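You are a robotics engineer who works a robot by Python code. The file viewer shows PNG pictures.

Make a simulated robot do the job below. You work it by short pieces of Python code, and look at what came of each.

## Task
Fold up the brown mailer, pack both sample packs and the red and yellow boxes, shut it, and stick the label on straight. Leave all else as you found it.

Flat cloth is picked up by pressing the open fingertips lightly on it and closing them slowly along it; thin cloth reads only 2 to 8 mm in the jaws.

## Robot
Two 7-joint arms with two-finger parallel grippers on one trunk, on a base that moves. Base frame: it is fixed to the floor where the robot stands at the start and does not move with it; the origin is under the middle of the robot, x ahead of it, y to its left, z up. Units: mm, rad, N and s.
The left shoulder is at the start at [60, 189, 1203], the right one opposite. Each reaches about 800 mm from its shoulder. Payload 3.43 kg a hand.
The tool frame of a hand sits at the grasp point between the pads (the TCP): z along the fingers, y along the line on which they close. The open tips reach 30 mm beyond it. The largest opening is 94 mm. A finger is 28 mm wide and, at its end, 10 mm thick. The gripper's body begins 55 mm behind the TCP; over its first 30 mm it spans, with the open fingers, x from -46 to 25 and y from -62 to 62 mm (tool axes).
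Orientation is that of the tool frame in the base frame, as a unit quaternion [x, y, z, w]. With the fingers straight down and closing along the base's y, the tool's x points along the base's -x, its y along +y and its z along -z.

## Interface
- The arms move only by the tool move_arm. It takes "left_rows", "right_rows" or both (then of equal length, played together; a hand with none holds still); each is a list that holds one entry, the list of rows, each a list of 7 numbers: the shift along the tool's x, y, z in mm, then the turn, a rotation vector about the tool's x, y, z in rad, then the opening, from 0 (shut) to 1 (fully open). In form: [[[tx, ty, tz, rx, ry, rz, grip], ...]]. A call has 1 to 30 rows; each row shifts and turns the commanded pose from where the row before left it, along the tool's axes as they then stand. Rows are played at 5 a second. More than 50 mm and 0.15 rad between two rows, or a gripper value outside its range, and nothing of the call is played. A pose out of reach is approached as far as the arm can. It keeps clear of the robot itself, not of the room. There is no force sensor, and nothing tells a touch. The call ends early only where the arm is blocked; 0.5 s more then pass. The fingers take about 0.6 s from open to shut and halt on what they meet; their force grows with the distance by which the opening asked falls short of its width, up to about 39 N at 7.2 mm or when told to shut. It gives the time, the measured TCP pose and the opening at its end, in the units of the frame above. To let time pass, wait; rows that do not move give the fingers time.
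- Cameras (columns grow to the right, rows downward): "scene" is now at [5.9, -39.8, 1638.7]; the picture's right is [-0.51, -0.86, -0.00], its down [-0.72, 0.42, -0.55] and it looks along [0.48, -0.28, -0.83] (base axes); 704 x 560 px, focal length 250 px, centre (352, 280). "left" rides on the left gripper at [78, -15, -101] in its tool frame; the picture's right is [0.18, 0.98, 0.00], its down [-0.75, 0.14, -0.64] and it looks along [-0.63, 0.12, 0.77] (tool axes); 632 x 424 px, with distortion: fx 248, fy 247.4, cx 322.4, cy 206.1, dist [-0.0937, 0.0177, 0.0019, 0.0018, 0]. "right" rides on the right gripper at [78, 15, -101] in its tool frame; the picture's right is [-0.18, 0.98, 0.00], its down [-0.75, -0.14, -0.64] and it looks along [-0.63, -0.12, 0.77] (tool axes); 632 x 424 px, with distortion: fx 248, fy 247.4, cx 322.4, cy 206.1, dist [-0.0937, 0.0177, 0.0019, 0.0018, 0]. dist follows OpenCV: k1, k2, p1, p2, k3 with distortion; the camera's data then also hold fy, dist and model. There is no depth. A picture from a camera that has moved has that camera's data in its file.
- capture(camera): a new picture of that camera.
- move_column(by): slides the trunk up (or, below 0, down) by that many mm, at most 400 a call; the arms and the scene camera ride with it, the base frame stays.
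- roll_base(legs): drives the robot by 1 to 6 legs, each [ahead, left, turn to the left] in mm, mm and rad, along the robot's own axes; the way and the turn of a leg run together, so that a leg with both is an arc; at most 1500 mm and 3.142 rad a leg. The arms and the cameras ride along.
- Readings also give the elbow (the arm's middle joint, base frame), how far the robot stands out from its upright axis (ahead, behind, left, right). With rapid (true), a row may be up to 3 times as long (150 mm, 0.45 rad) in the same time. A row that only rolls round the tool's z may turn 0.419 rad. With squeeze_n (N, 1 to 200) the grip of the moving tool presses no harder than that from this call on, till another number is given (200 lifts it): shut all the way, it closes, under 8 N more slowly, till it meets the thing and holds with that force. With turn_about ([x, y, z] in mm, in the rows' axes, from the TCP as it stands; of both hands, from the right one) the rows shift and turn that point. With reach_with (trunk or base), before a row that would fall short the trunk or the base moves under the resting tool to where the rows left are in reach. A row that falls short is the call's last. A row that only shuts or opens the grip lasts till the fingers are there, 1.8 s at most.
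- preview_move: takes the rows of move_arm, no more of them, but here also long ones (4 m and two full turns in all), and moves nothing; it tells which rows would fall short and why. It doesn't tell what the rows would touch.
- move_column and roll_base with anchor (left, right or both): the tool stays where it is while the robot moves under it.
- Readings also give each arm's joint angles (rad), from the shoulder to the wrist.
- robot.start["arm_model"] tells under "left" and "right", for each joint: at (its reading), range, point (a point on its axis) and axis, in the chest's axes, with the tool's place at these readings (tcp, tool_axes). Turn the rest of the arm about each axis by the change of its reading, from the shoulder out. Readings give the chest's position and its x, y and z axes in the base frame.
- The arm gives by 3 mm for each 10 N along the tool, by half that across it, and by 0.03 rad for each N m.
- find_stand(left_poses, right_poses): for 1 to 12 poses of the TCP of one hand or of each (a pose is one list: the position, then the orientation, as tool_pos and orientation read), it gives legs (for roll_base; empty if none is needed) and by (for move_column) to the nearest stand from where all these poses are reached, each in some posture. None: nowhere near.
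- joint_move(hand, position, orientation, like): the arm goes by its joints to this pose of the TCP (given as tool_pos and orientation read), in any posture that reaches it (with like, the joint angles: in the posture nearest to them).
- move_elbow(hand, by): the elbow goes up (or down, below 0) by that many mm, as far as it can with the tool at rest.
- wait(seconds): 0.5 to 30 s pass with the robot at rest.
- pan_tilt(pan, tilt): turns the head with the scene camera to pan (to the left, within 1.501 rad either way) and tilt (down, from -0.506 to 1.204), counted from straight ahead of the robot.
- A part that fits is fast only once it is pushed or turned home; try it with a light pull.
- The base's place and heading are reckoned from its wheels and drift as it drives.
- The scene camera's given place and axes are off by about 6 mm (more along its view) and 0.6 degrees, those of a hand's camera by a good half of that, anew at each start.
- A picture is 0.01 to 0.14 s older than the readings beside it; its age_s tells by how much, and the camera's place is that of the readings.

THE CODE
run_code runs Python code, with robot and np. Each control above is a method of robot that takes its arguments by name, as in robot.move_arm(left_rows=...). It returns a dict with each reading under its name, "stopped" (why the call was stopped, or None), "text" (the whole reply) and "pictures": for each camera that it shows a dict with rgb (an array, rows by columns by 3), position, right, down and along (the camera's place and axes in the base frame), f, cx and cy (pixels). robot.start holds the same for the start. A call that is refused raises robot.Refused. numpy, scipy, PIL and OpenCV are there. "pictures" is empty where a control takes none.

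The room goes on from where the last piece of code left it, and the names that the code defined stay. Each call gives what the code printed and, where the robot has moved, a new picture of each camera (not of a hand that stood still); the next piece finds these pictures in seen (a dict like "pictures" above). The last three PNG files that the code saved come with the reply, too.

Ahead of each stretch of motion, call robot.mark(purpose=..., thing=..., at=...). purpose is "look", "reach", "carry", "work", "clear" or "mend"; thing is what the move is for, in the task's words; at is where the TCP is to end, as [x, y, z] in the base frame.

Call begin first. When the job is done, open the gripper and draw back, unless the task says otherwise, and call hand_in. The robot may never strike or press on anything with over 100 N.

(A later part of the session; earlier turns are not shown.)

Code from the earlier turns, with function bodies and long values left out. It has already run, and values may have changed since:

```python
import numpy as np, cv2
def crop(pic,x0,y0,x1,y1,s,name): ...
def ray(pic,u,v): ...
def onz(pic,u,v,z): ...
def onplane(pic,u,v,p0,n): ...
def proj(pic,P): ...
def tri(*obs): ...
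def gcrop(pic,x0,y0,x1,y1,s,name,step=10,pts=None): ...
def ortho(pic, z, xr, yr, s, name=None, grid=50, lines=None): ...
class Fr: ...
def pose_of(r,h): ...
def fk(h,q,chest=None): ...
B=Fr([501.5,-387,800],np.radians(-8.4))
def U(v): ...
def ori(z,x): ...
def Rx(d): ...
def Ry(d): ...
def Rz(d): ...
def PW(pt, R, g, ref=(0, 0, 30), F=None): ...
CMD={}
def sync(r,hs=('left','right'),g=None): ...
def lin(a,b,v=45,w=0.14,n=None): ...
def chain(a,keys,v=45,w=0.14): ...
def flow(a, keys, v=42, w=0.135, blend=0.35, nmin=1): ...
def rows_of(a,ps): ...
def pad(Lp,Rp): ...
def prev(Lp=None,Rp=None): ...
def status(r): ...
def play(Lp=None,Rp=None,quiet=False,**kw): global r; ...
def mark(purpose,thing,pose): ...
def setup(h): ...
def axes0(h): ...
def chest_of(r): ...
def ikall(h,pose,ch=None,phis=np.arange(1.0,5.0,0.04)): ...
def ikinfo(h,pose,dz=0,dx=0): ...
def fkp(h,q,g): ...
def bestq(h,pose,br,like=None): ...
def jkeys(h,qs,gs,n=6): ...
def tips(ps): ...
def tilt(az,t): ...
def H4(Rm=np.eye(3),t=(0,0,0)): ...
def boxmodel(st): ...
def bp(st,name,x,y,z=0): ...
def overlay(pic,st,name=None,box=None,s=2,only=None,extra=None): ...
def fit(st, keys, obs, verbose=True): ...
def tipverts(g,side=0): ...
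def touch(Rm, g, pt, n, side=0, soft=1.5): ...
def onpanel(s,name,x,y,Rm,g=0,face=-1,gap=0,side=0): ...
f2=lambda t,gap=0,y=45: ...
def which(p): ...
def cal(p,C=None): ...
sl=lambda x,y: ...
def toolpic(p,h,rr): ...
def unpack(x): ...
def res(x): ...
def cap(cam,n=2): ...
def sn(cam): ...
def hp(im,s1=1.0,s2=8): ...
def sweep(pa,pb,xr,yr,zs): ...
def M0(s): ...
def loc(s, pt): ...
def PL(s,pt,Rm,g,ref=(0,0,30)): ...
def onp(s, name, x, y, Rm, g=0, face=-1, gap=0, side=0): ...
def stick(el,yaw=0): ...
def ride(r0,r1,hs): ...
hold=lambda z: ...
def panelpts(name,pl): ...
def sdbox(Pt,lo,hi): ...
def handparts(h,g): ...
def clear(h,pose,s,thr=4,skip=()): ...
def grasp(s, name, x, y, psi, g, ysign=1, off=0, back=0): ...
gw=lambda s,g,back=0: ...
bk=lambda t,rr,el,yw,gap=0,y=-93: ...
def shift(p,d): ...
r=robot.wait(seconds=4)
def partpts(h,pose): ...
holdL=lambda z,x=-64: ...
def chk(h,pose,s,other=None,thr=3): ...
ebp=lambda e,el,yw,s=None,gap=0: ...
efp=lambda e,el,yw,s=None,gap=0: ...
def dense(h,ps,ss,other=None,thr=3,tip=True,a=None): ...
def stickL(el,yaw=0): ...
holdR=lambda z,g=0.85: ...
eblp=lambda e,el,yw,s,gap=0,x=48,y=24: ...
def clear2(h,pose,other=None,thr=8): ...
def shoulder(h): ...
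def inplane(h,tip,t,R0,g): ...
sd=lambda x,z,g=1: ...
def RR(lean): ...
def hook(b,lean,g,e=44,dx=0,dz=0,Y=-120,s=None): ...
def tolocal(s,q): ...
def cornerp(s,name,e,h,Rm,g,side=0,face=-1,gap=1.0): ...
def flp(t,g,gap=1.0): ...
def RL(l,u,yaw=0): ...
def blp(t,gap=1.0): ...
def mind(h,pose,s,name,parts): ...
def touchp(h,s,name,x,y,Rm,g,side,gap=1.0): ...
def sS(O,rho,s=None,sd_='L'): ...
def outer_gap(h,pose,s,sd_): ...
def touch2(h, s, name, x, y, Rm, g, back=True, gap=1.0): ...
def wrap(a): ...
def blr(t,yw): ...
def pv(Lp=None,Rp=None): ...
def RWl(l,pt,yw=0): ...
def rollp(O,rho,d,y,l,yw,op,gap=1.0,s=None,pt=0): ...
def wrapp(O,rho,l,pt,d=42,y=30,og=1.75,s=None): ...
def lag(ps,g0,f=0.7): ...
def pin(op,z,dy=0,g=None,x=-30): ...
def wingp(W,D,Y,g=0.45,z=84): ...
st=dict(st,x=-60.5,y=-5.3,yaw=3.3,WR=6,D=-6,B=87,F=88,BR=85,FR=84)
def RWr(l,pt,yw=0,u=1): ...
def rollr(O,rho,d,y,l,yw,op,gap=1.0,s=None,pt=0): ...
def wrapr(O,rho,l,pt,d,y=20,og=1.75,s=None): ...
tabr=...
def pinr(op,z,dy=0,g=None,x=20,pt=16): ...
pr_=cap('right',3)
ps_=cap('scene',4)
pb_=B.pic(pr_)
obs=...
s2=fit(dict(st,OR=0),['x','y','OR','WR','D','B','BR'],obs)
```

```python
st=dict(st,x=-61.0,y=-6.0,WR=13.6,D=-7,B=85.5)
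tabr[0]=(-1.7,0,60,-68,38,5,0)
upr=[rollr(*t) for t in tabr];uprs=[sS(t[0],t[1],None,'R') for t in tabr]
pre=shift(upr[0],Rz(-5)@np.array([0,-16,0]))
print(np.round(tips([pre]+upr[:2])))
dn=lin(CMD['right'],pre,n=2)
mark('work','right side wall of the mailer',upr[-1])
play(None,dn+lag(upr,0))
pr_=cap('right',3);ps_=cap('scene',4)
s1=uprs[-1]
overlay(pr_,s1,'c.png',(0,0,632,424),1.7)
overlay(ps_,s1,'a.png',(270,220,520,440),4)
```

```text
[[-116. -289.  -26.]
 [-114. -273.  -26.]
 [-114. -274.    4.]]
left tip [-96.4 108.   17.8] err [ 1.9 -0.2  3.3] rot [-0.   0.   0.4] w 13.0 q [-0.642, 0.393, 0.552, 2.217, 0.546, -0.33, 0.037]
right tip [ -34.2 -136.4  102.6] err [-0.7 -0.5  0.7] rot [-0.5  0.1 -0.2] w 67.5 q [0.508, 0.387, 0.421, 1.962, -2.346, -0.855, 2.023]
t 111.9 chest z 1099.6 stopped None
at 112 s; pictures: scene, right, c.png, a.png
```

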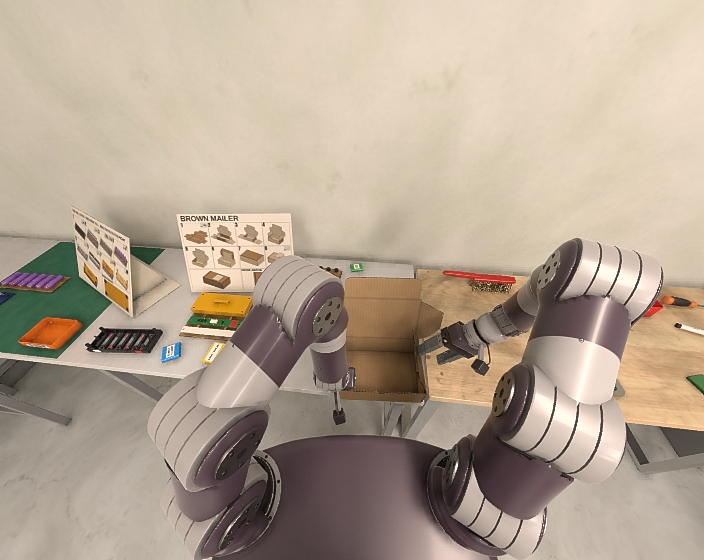

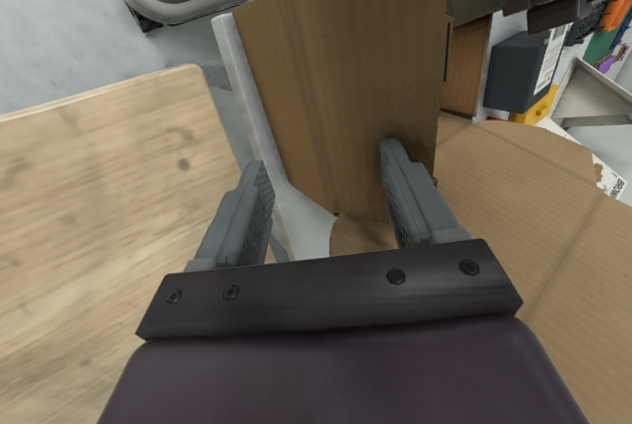

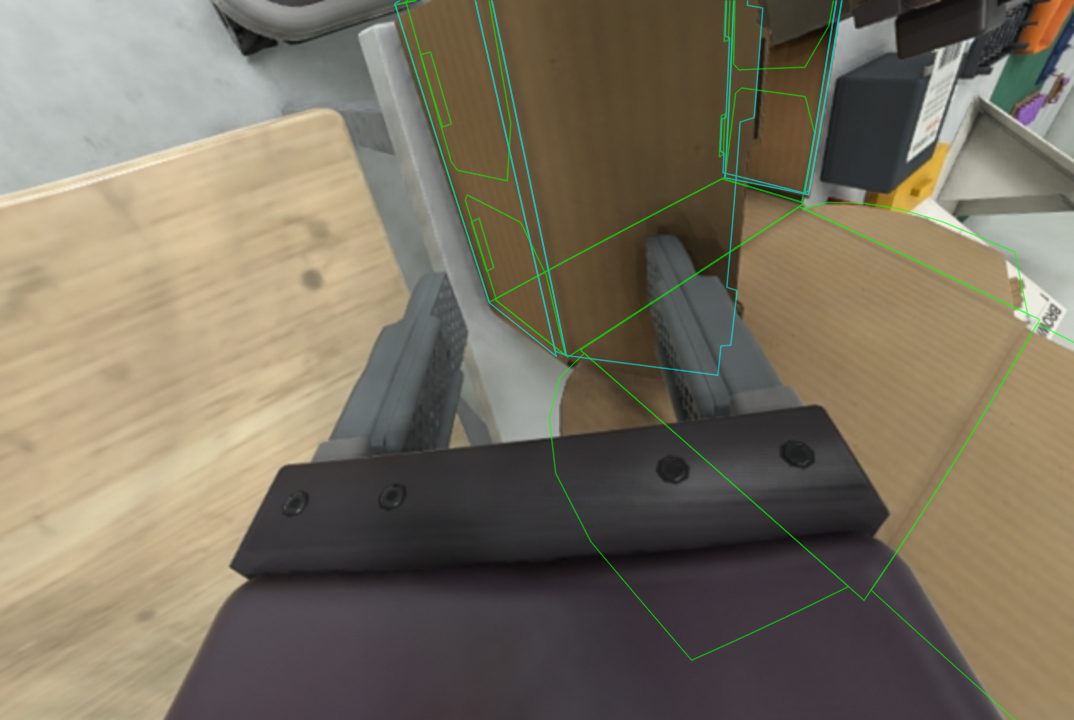

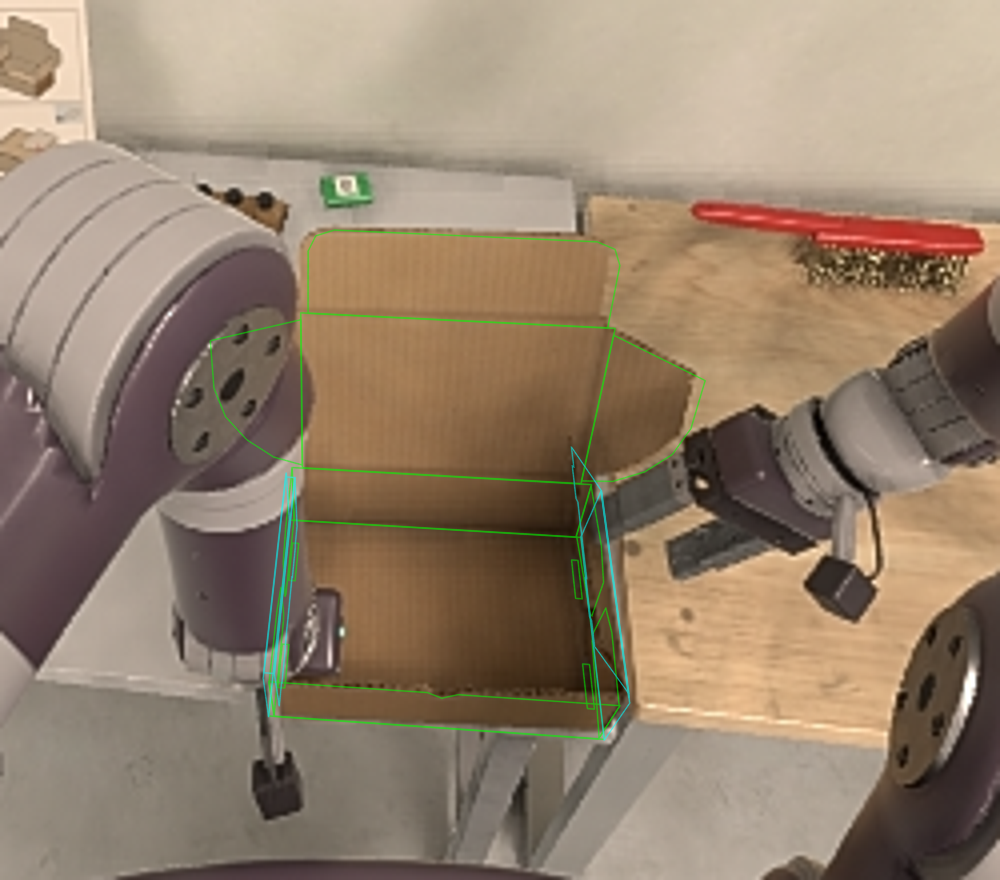

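```python
gcrop(pr_,200,0,520,260,3.4,'c.png',20)
gcrop(ps_,330,270,460,410,7,'a.png',10)
```

```text
at 112 s; pictures: c.png, a.png
```

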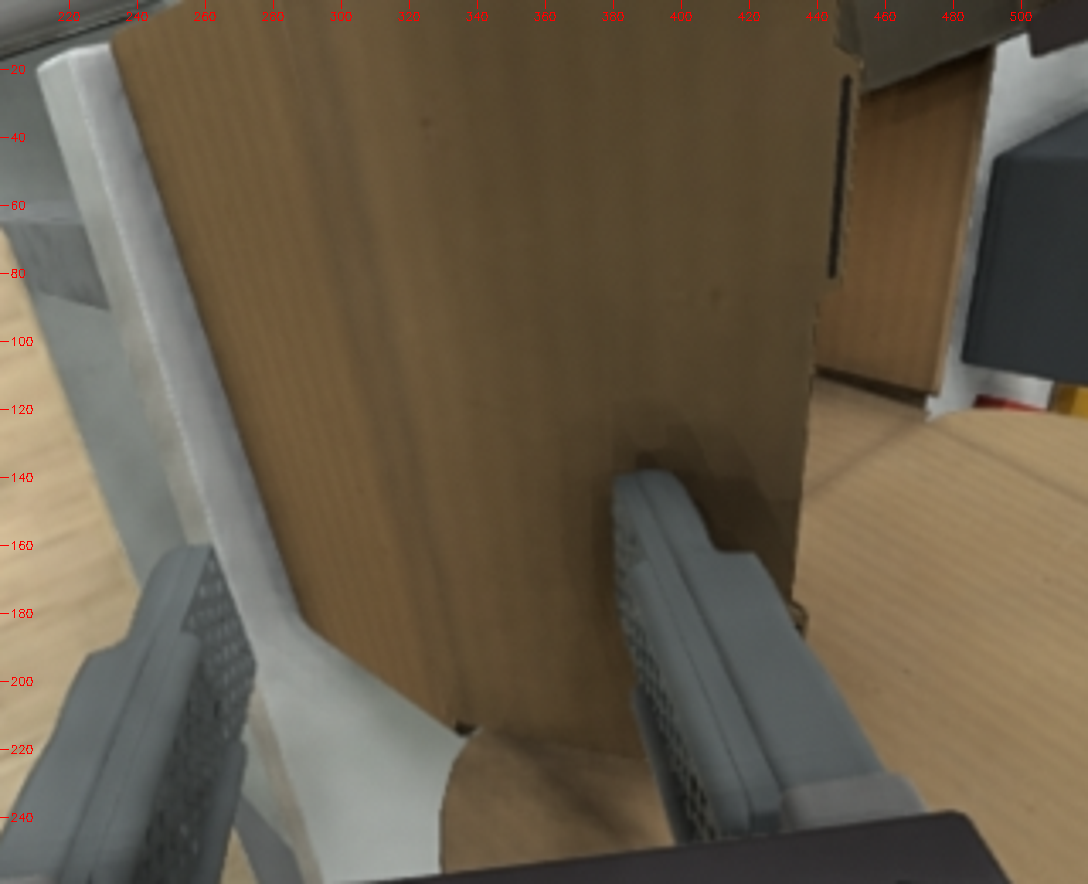

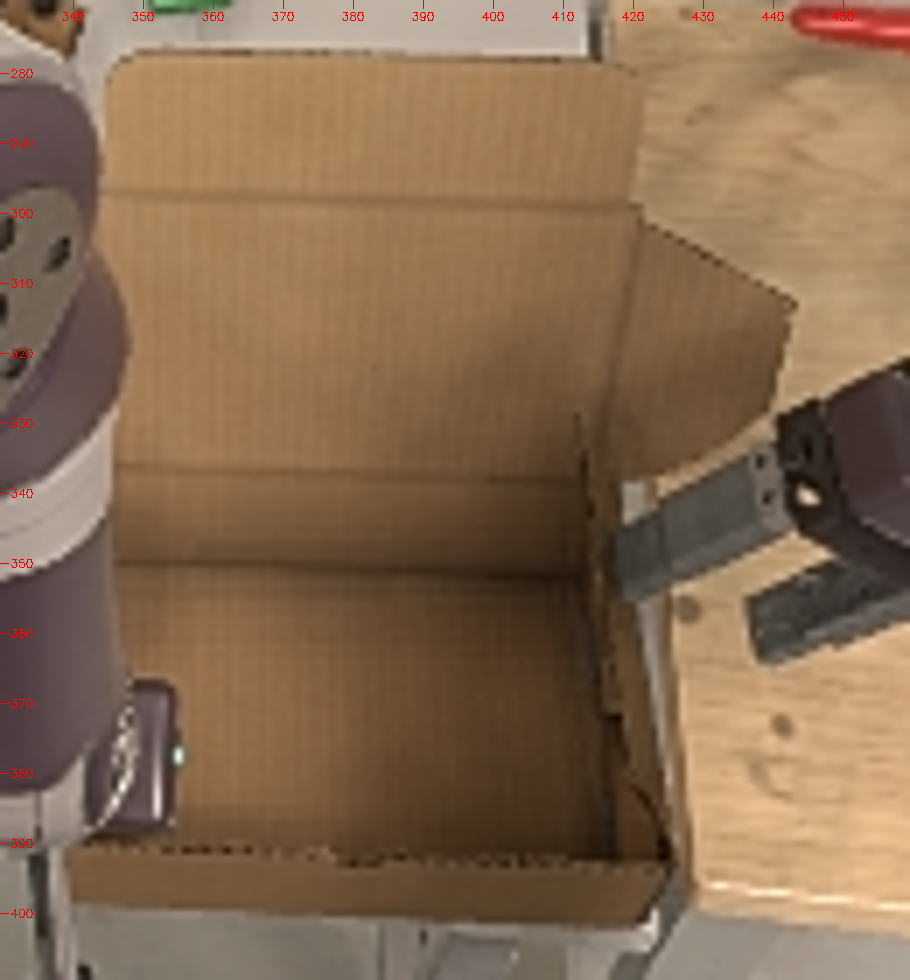

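```python
obs=[(pr_,'OR',(0,77,-1.5),(288.5,182)),(pr_,'OR',(0,-77,-1.5),(232,11)),(pr_,'OR',(72,77,-1.5),(334,215)),(pr_,'IR',(73,-53,-1.5),(453,17.5)),(pr_,'IR',(73,-28,-1.5),(446,82)),(pr_,'IR',(73,28,-1.5),(436.5,179)),
 (pr_,'SL',(7,-73.5,-1.5),(475.5,115.5)),
 (ps_,'WR',(64,123,0),(443.3,313)),(ps_,'D',(152,-106,0),(421,299)),(ps_,'F',(0,114,-1.5),(421,401.7)),(ps_,'F',(72,114,0),(425,392.3)),(ps_,'F',(0,-114,-1.5),(340,398.7)),(ps_,'IR',(69.5,70,0),(412,328.5))]
s2=fit(s1,['x','y','yaw','OR','IR','WR','D'],obs)
s3=fit(s1,['x','y','yaw','OR','IR','WR','D','roll','z'],obs)
p,Rm=pose_of(r,'right');Rb=B.R.T@Rm;pb=B.b(p);M=boxmodel(s2)['IR'][0];g=r['right_width']/94
for y in(g*47,g*47+9.5): print(M[:3,:3].T@(pb+Rb@[0,y,30]-M[:3,3]))
overlay(pr_,s2,'c.png',(200,0,520,260),3.4,only=['OR','SR','IR','WR','IL','SL'])
```

```text
{'x': -57.0, 'y': -5.5, 'yaw': 4.2, 'OR': 91.9, 'IR': 22.8, 'WR': 22.1, 'D': -9.6} res [ 0.4  0.2 -0.3  0.7 -1.6 -3.8 -1.2  1.7  0.6 -0.6 -0.  -0.1 -1.3 -0.7  0.7  0.2  0.8 -0.6 -1.8  0.9 -0.5  1.3 -1.6 -0.4 -0.7  0.7]
{'x': -57.5, 'y': -6.0, 'yaw': 4.4, 'OR': 90.1, 'IR': 26.1, 'WR': 22.7, 'D': -9.1, 'roll': -0.2, 'z': 1.4} res [ 0.9  0.7 -0.7  0.3 -2.5 -1.6 -0.4  1.1  1.4 -0.5  0.7  0.7 -0.4 -1.2  0.8  0.2  0.8 -0.7 -1.3  0.8 -0.1  1.2 -1.4 -0.2 -0.4  0.7]
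[42.2 13.7 -9.6]
[50.6 13.9 -5. ]
at 112 s; pictures: c.png
```

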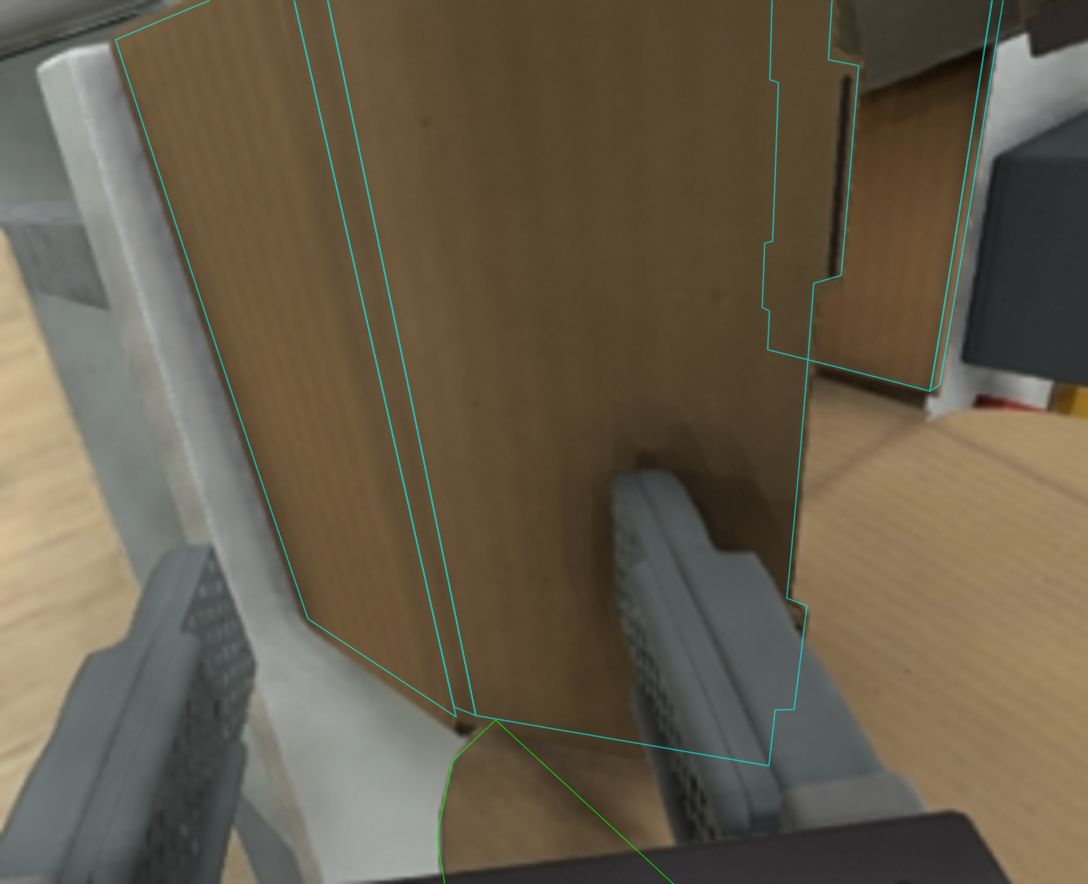

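```python
st=dict(st,x=-57.6,y=-5.8,yaw=4.2,WR=22,D=-9)
t1=[(90.5,40,54,14,35,0,73),(90.5,55,57,14,32,0,76)]
w1=[rollr(*t,pt=p_) for t,p_ in zip(t1,(0,1))]
tw=[(90,70,29,2,49),(90,84,26,4,51),(90,98,22,6,52),(90,112,18,9,54),(90,126,13,12,56),(90,139,8,14,58),(90,151,3,16,59)]
w2=[wrapr(O,rho,l,pt,d,y=14,og=og) for (O,rho,l,pt,d),og in zip(tw,(8,4,2.5,2,2,2,2))]
ss=[sS(t[0],t[1],None,'R') for t in t1+tw]
for p in w1+w2: print(np.round(tolocal(st,tips([p])[0]),1),'open %.1f'%(p[2]*94))
dense('right',w1+w2,ss,CMD['left'],thr=3,tip=False)
t=pv(None,w1+w2+[pinr(13.6,20,x=14)]);print(t)
if 'every row' in t:
    mark('work','right side wall of the mailer',w2[-1])
    play(None,lag(w1+w2,CMD['right'][2]))
    pr_=cap('right',3);ps_=cap('scene',4)
    s1=ss[-1]
    overlay(pr_,s1,'c.png',(100,0,560,300),2.3)
    overlay(ps_,s1,'a.png',(270,220,520,440),4)
```

```text
[  14.  -119.5   96.4] open 73.0
[  14.  -108.9   89. ] open 76.0
[ 14.  -98.5  83.2] open 66.9
[ 14.  -93.4  73.2] open 67.6
[ 14.  -91.5  62.6] open 66.6
[ 14.  -91.3  51.4] open 64.9
[ 14.  -92.9  40.9] open 60.0
[ 14.  -95.9  31.6] open 52.7
[  14.  -100.1   24.8] open 43.0
every row is in reach
left tip [-96.8 108.4  17.7] err [1.5 0.4 3.3] rot [-0.1  0.1  0. ] w 12.9 q [-0.641, 0.394, 0.548, 2.217, 0.548, -0.328, 0.03]
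right tip [ -35.5 -104.    26.7] err [0.7 0.7 1.9] rot [-0.3 -0.3 -0.2] w 41.1 q [-0.017, -0.204, 1.276, 1.787, -1.47, -0.028, 1.548]
t 114.0 chest z 1100.5 stopped None
at 114 s; pictures: scene, right, c.png, a.png
```

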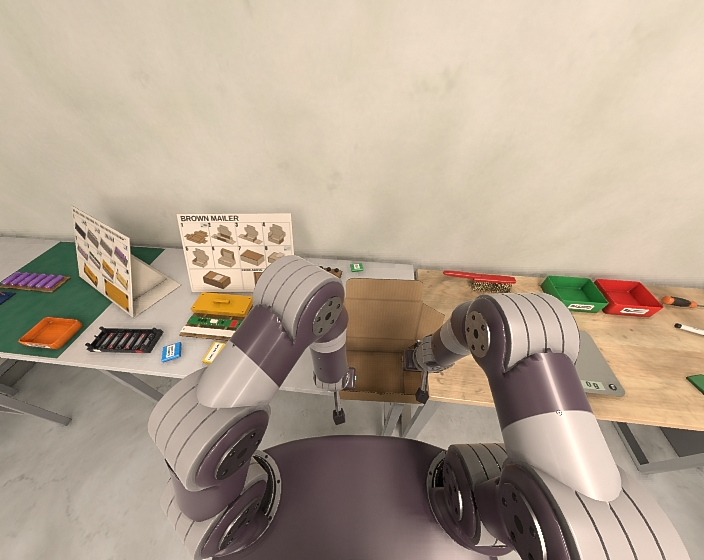

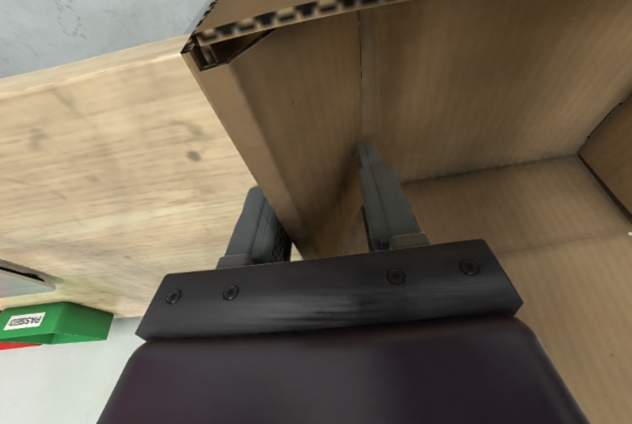

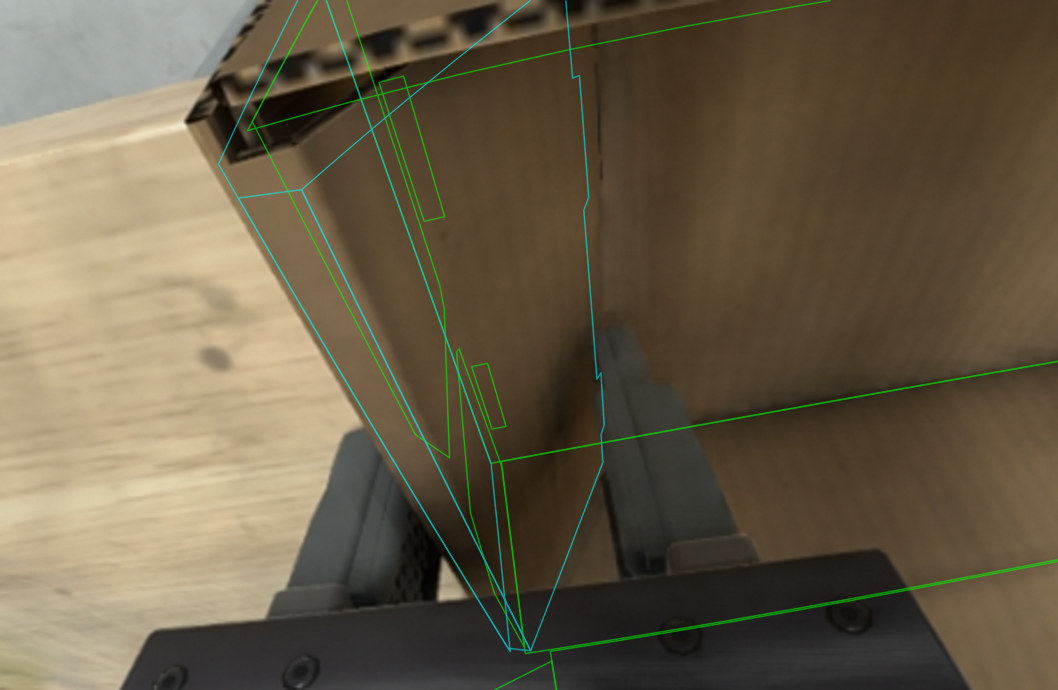

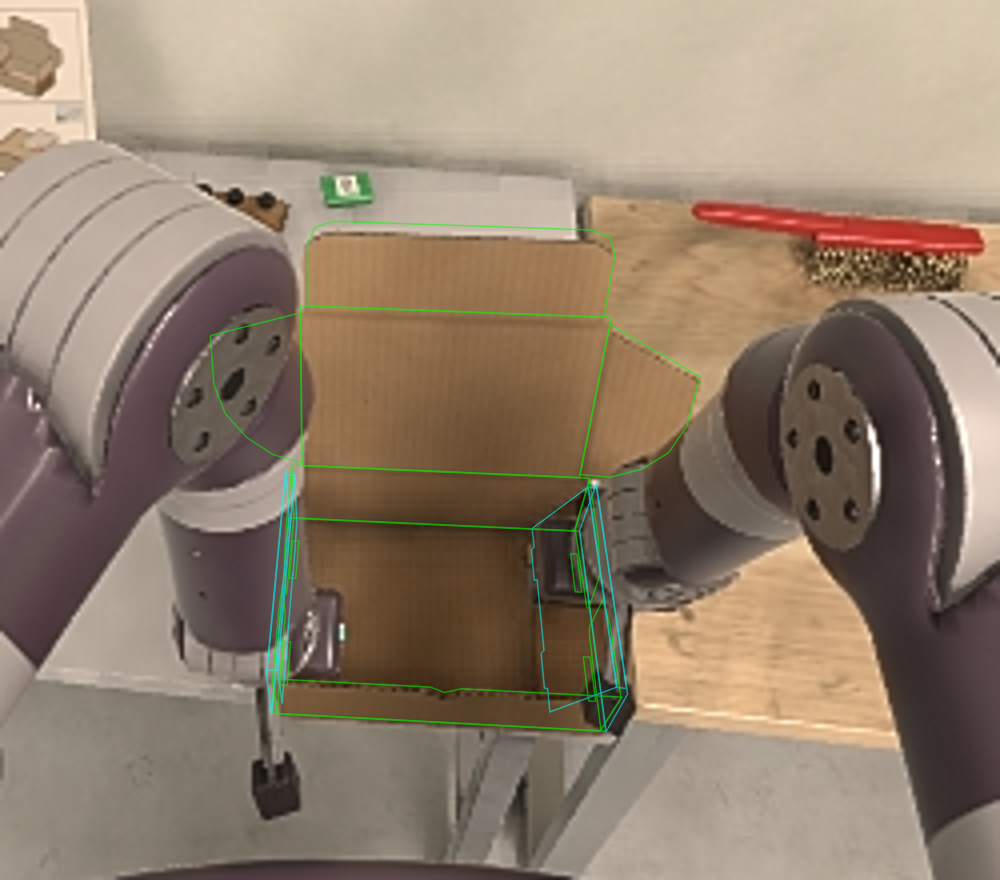

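```python
st=dict(st,x=-60,y=-6.0,yaw=3.6)
X_=17
re=[pinr(38,21.5,x=X_,pt=17),pinr(32,19.5,x=X_,pt=18),pinr(24,20,x=X_,pt=18),pinr(17,20.5,x=X_,pt=18),pinr(13.6,21,x=X_,pt=18)]
re=lag(re,CMD['right'][2])+[pinr(13.6,21,g=0.05,x=X_,pt=18)]
t=pv(None,re);print(t)
if 'every row' in t:
    mark('work','right side wall of the mailer',re[-1])
    play(None,re)
    pr_=cap('right',3);ps_=cap('scene',4)
    gcrop(pr_,140,0,460,260,3.3,'c.png',20)
```

```text
every row is in reach
left tip [-95.3 107.9  16.7] err [ 3.  -0.3  2.2] rot [ 0.1  0.1 -0.1] w 12.9 q [-0.641, 0.393, 0.548, 2.217, 0.545, -0.328, 0.028]
right tip [ -34.2 -119.9   22.5] err [ 1.6 -0.6  1.5] rot [-0.1 -0.1 -0.3] w 12.7 q [-0.007, -0.311, 1.412, 1.724, -1.47, 0.024, 1.538]
t 115.5 chest z 1100.1 stopped None
at 116 s; pictures: scene, right, c.png
```

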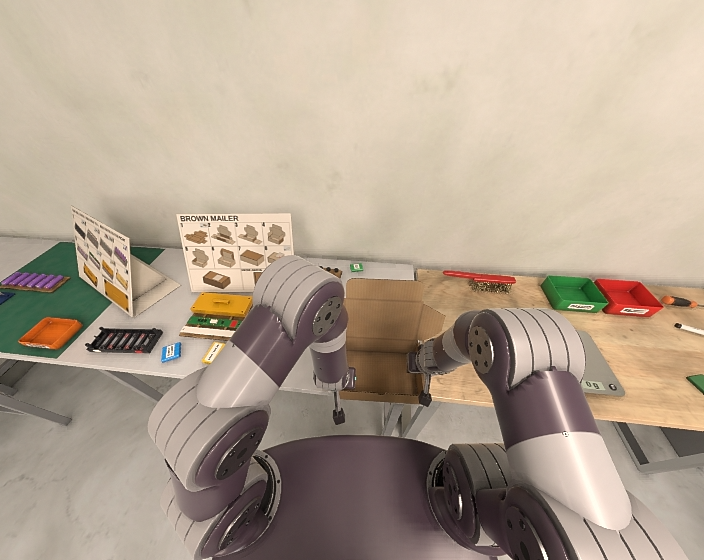

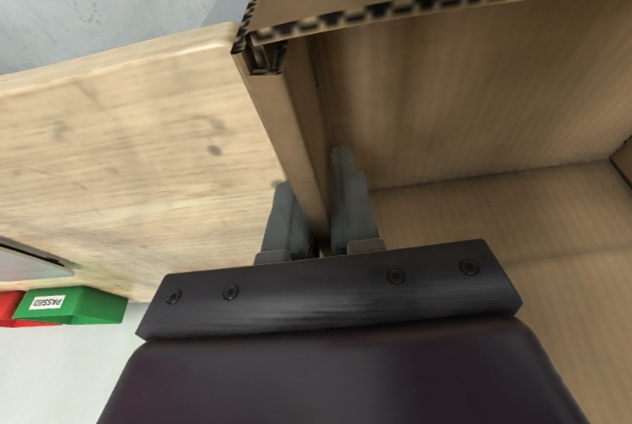

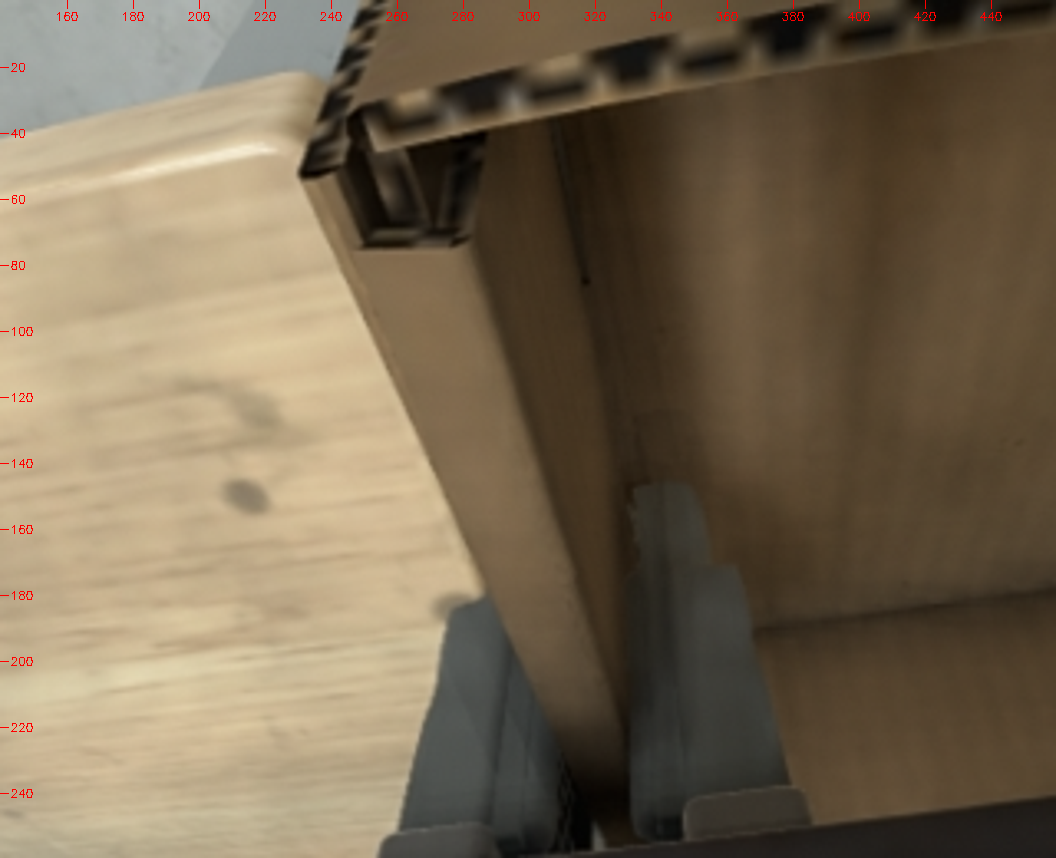

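```python
dn=[pinr(13.6,z,g=0,x=X_,pt=18) for z in(21,16.5,12.5)]
mark('work','right side wall of the mailer',dn[-1])
play(None,dn,squeeze_n=12)
pr_=cap('right',4);ps_=cap('scene',4)
gcrop(pr_,140,0,460,260,3.3,'c.png',20)
gcrop(pr_,540,100,632,240,7,'b.png',10)
```

```text
left tip [-95.3 107.7  16.7] err [ 2.9 -0.3  2.2] rot [-0.   0.  -0.3] w 12.9 q [-0.639, 0.394, 0.548, 2.215, 0.543, -0.325, 0.028]
right tip [ -34.1 -120.4   18.5] err [ 1.5 -1.   6. ] rot [-0.4 -0.5 -0.2] w 13.7 q [-0.01, -0.332, 1.461, 1.689, -1.47, 0.03, 1.536]
t 117.0 chest z 1099.9 stopped None
at 117 s; pictures: scene, right, c.png, b.png
```

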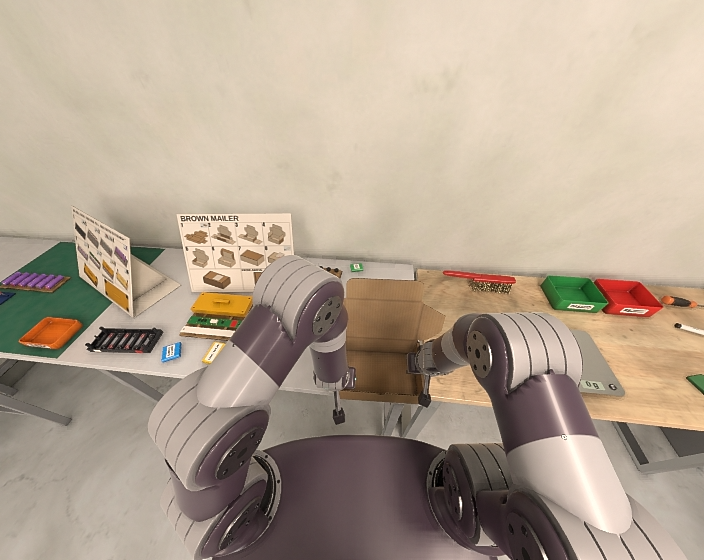

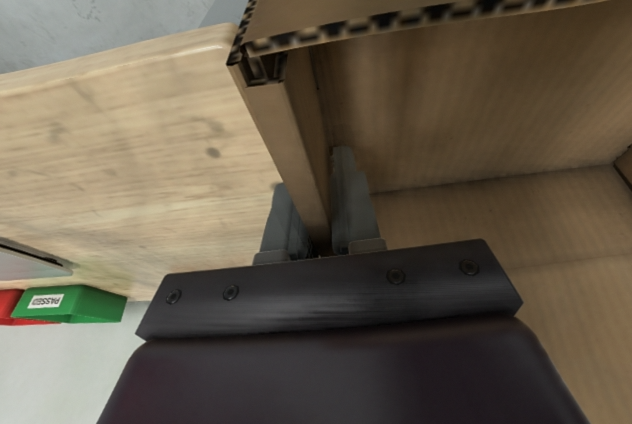

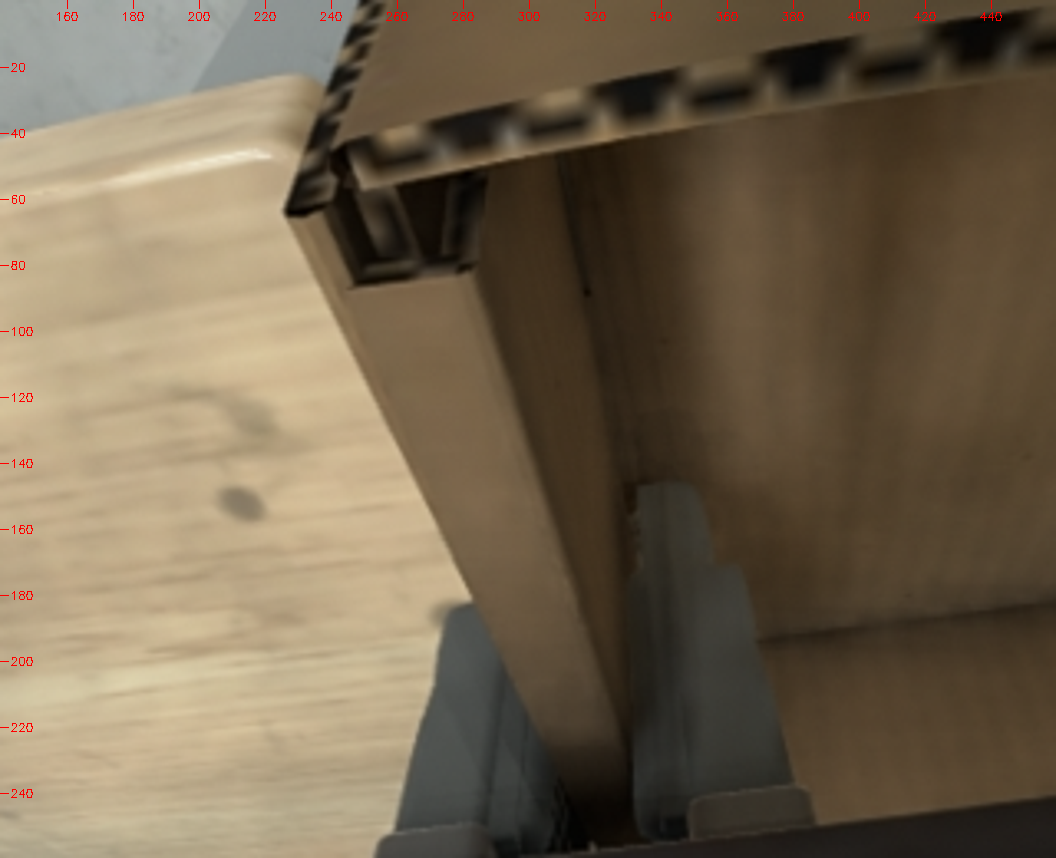

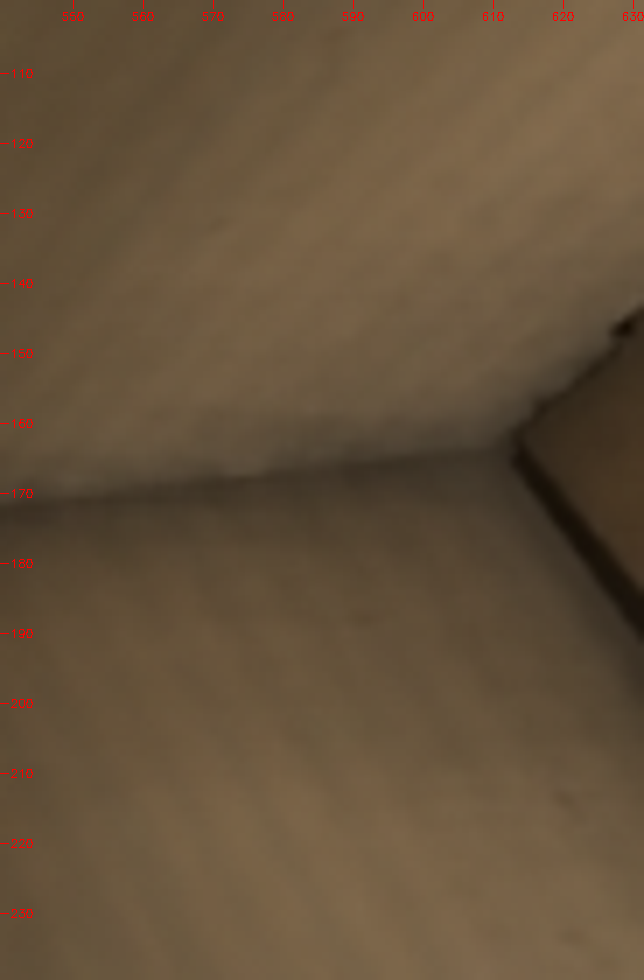

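```python
st=dict(st,OR=90,IR=180,FR=90,BR=90,x=-59.5,y=-6.3,yaw=3.7,B=87.5,F=88)
def ptop(sgn,z,g,x,l,pt,y=113): return PL(st,[x,sgn*y,z],(RWl if sgn>0 else RWr)(l,pt),g)
pp=[pinr(13.6,20,g=0.33,x=X_,pt=18),pinr(13.6,52,g=0.36,x=X_-4,pt=15),ptop(-1,88,0.33,8,-3,9),ptop(-1,92,0,5,-7,5),ptop(-1,84,0,5,-7,4),ptop(-1,77,0,5,-7,4),ptop(-1,69.5,0,5,-7,4)]
dense('right',pp[:5],st,CMD['left'],thr=2)
t=pv(None,pp);print(t)
for p in pp[1:5]: ikinfo('right',p)
```

```text
row 0 {'OR/tip-': -1.0, 'OR/fin-': -1.0, 'SR/fin+': -1.0, 'SR/fin-': -1.0, 'IR/tip+': -1.0, 'IR/fin+': -1.0}
every row is in reach
   A margin 0.23 [ 0.   -0.09  0.98  1.98 -1.54  0.02  1.59] phi 2.76..2.92
   B margin 0.38 [ 0.    0.07  0.78  2.11  0.19 -0.08 -0.13] phi 2.84..3.12
   A margin 0.36 [-0.05  0.04  0.62  2.13 -0.35  0.2   0.44] phi 2.64..2.92
   B margin 0.23 [-0.05  0.25  0.3   2.33  2.59 -0.13 -2.5 ] phi 2.76..2.92
   A margin 0.39 [-0.1   0.08  0.59  2.09 -0.41  0.34  0.54] phi 2.56..2.84
   B margin 0.25 [-0.1   0.3   0.22  2.31  2.61 -0.27 -2.48] phi 2.60..2.84
   A margin 0.44 [-0.1   0.16  0.52  2.12 -0.43  0.32  0.56] phi 2.56..2.88
   B margin 0.21 [-0.1   0.27  0.34  2.23  2.65 -0.28 -2.52] phi 2.64..2.88
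at 117 s; pictures: scene
```

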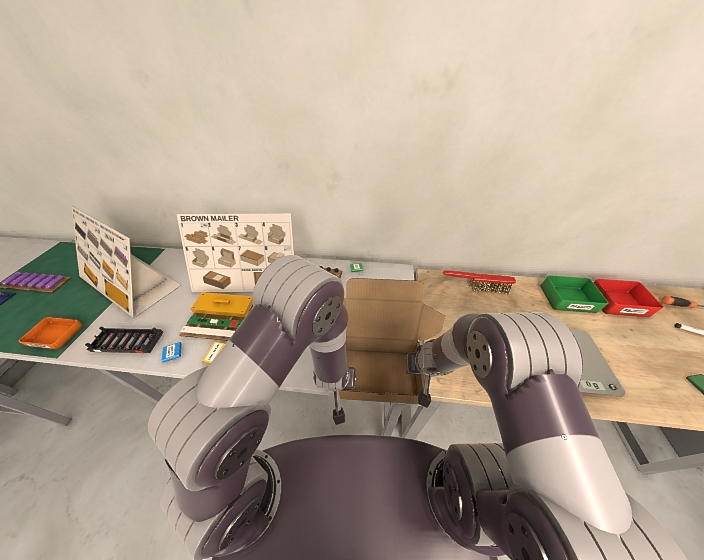

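```python
pp=[pinr(13.6,19,g=0.33,x=X_,pt=18),pinr(13.6,48,g=0.36,x=X_-4,pt=15),ptop(-1,80,0.36,8,-2,10),ptop(-1,92,0.30,5,-7,5)]
mark('work','top of the right side wall',ptop(-1,75,0,5,-7,4))
play(None,pp,squeeze_n=200)
pr_=cap('right',4);ps_=cap('scene',4)
overlay(pr_,st,'c.png',(0,0,632,424),1.7)
gcrop(pr_,200,40,480,260,3.8,'b.png',20)
```

```text
left tip [-96.4 107.2  18. ] err [ 1.9 -0.9  3.5] rot [ 0.   0.  -0.2] w 12.9 q [-0.641, 0.405, 0.508, 2.246, 0.539, -0.328, 0.031]
right tip [ -47.8 -117.2   93.4] err [-0.6  1.8  1.3] rot [-0.4 -0.1 -0.3] w 27.9 q [-0.113, 0.429, -0.044, 2.466, -0.565, 0.262, 0.716]
t 119.5 chest z 1096.1 stopped None
at 120 s; pictures: scene, right, c.png, b.png
```

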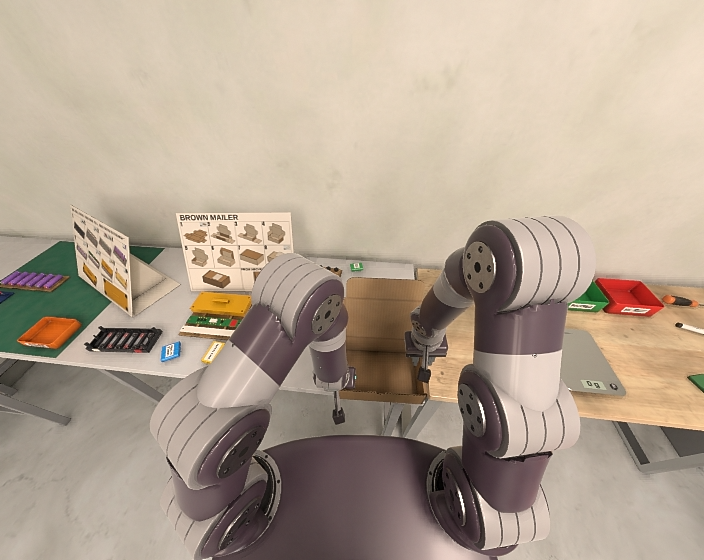

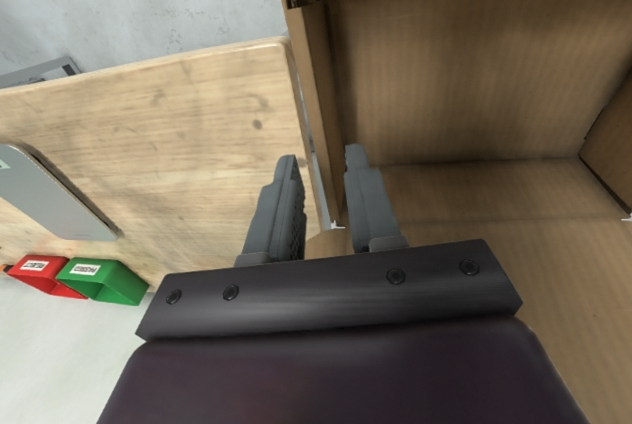

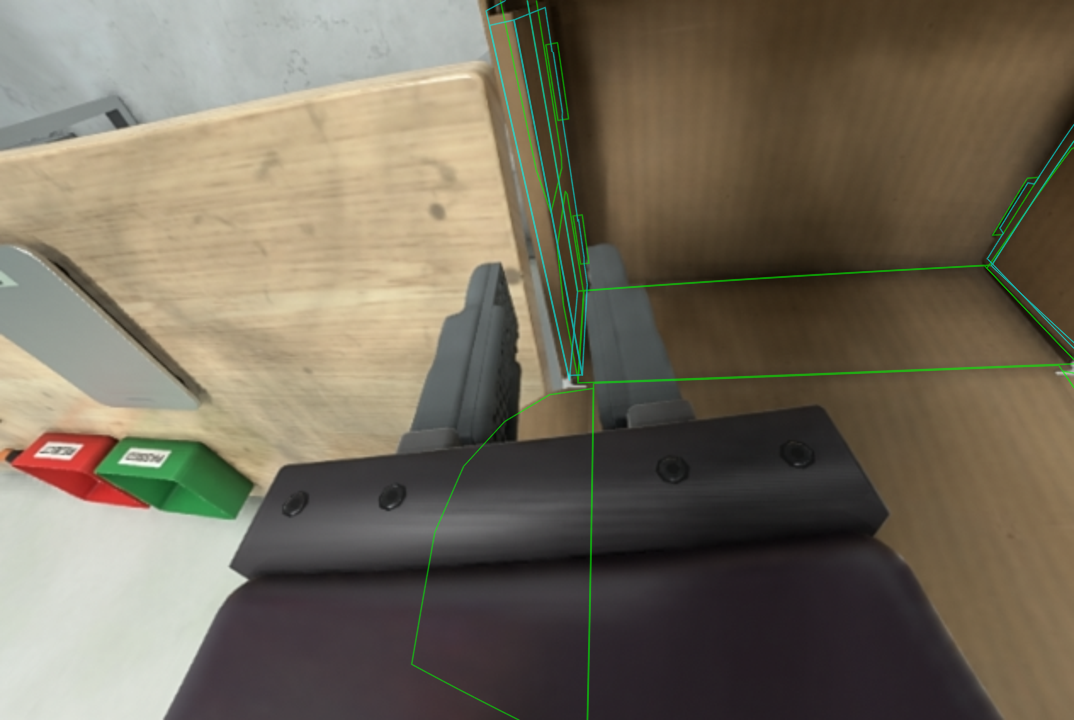

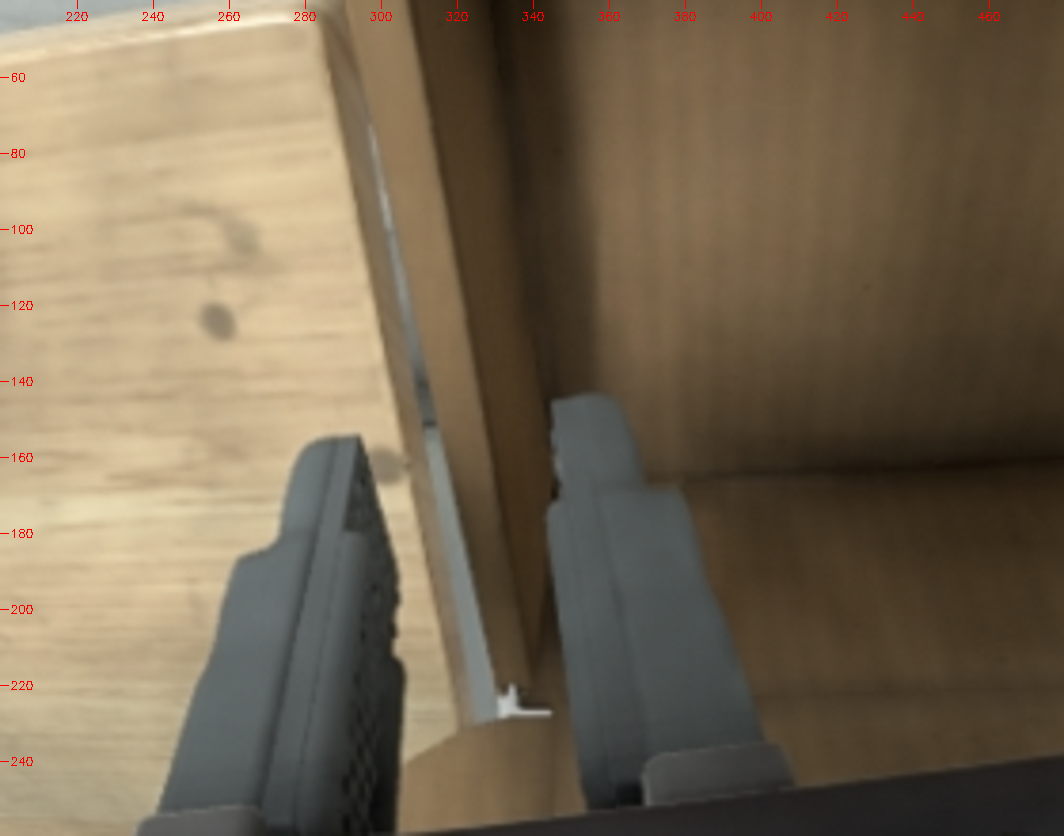

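```python
pp=[ptop(-1,86,0,5,-7,4,y=114),ptop(-1,77,0,5,-7,4,y=114),ptop(-1,69.5,0,5,-7,4,y=114)]
play(None,pp)
pr_=cap('right',4)
gcrop(pr_,200,0,480,260,3.6,'b.png',20)
gcrop(pr_,530,60,632,240,5.5,'c.png',10)
```

```text
left tip [-95.9 107.2  17.8] err [ 2.4 -0.7  3.4] rot [-0.3  0.1 -0.4] w 12.9 q [-0.639, 0.431, 0.518, 2.229, 0.506, -0.344, 0.065]
right tip [ -46.3 -117.8   76.5] err [0.6 2.1 7. ] rot [-0.3 -0.3  0.1] w 0.0 q [-0.11, 0.494, 0.014, 2.421, -0.719, 0.211, 0.867]
t 120.4 chest z 1104.4 stopped None
at 120 s; pictures: scene, right, b.png, c.png
```

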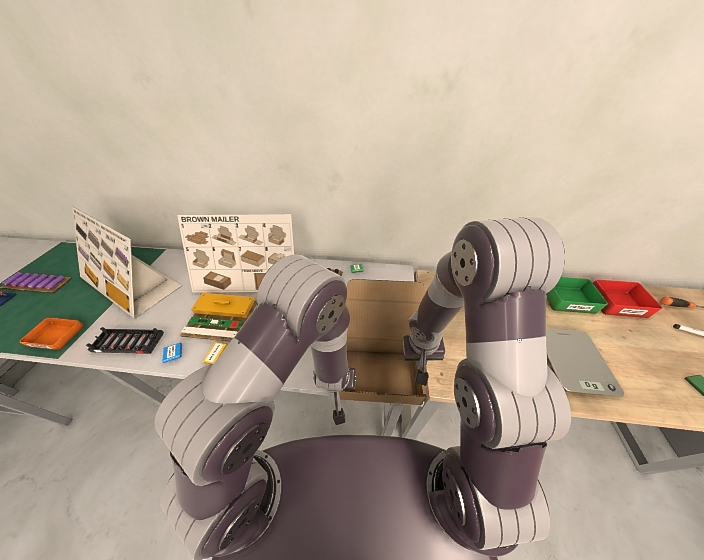

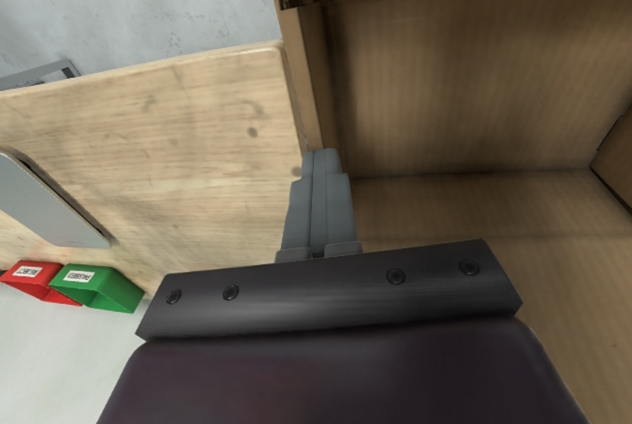

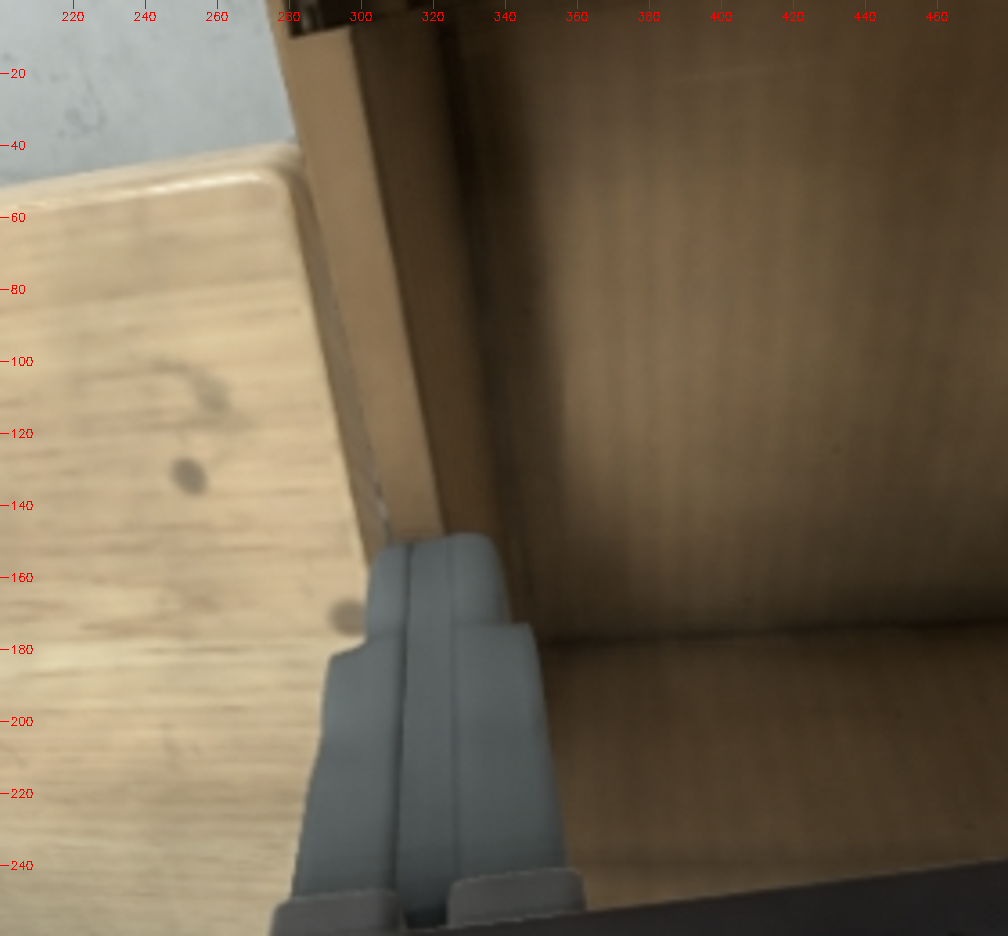

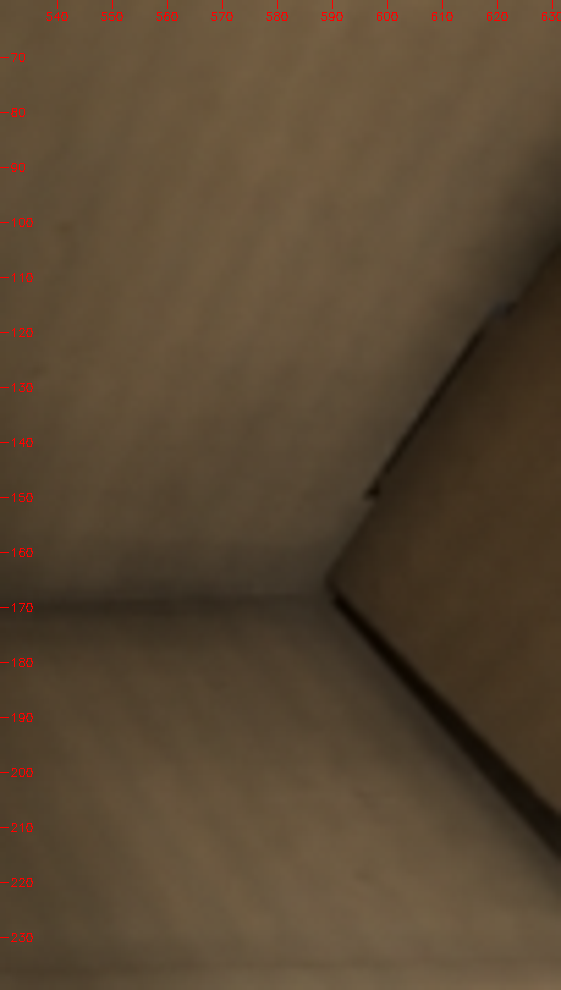

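```python
sync(r,['left']);L0=CMD['left'];CMD['left']=pin(13.6,14.5,g=0) if False else CMD['left']
```

```text
at 120 s; pictures: none, as the robot has not moved
```

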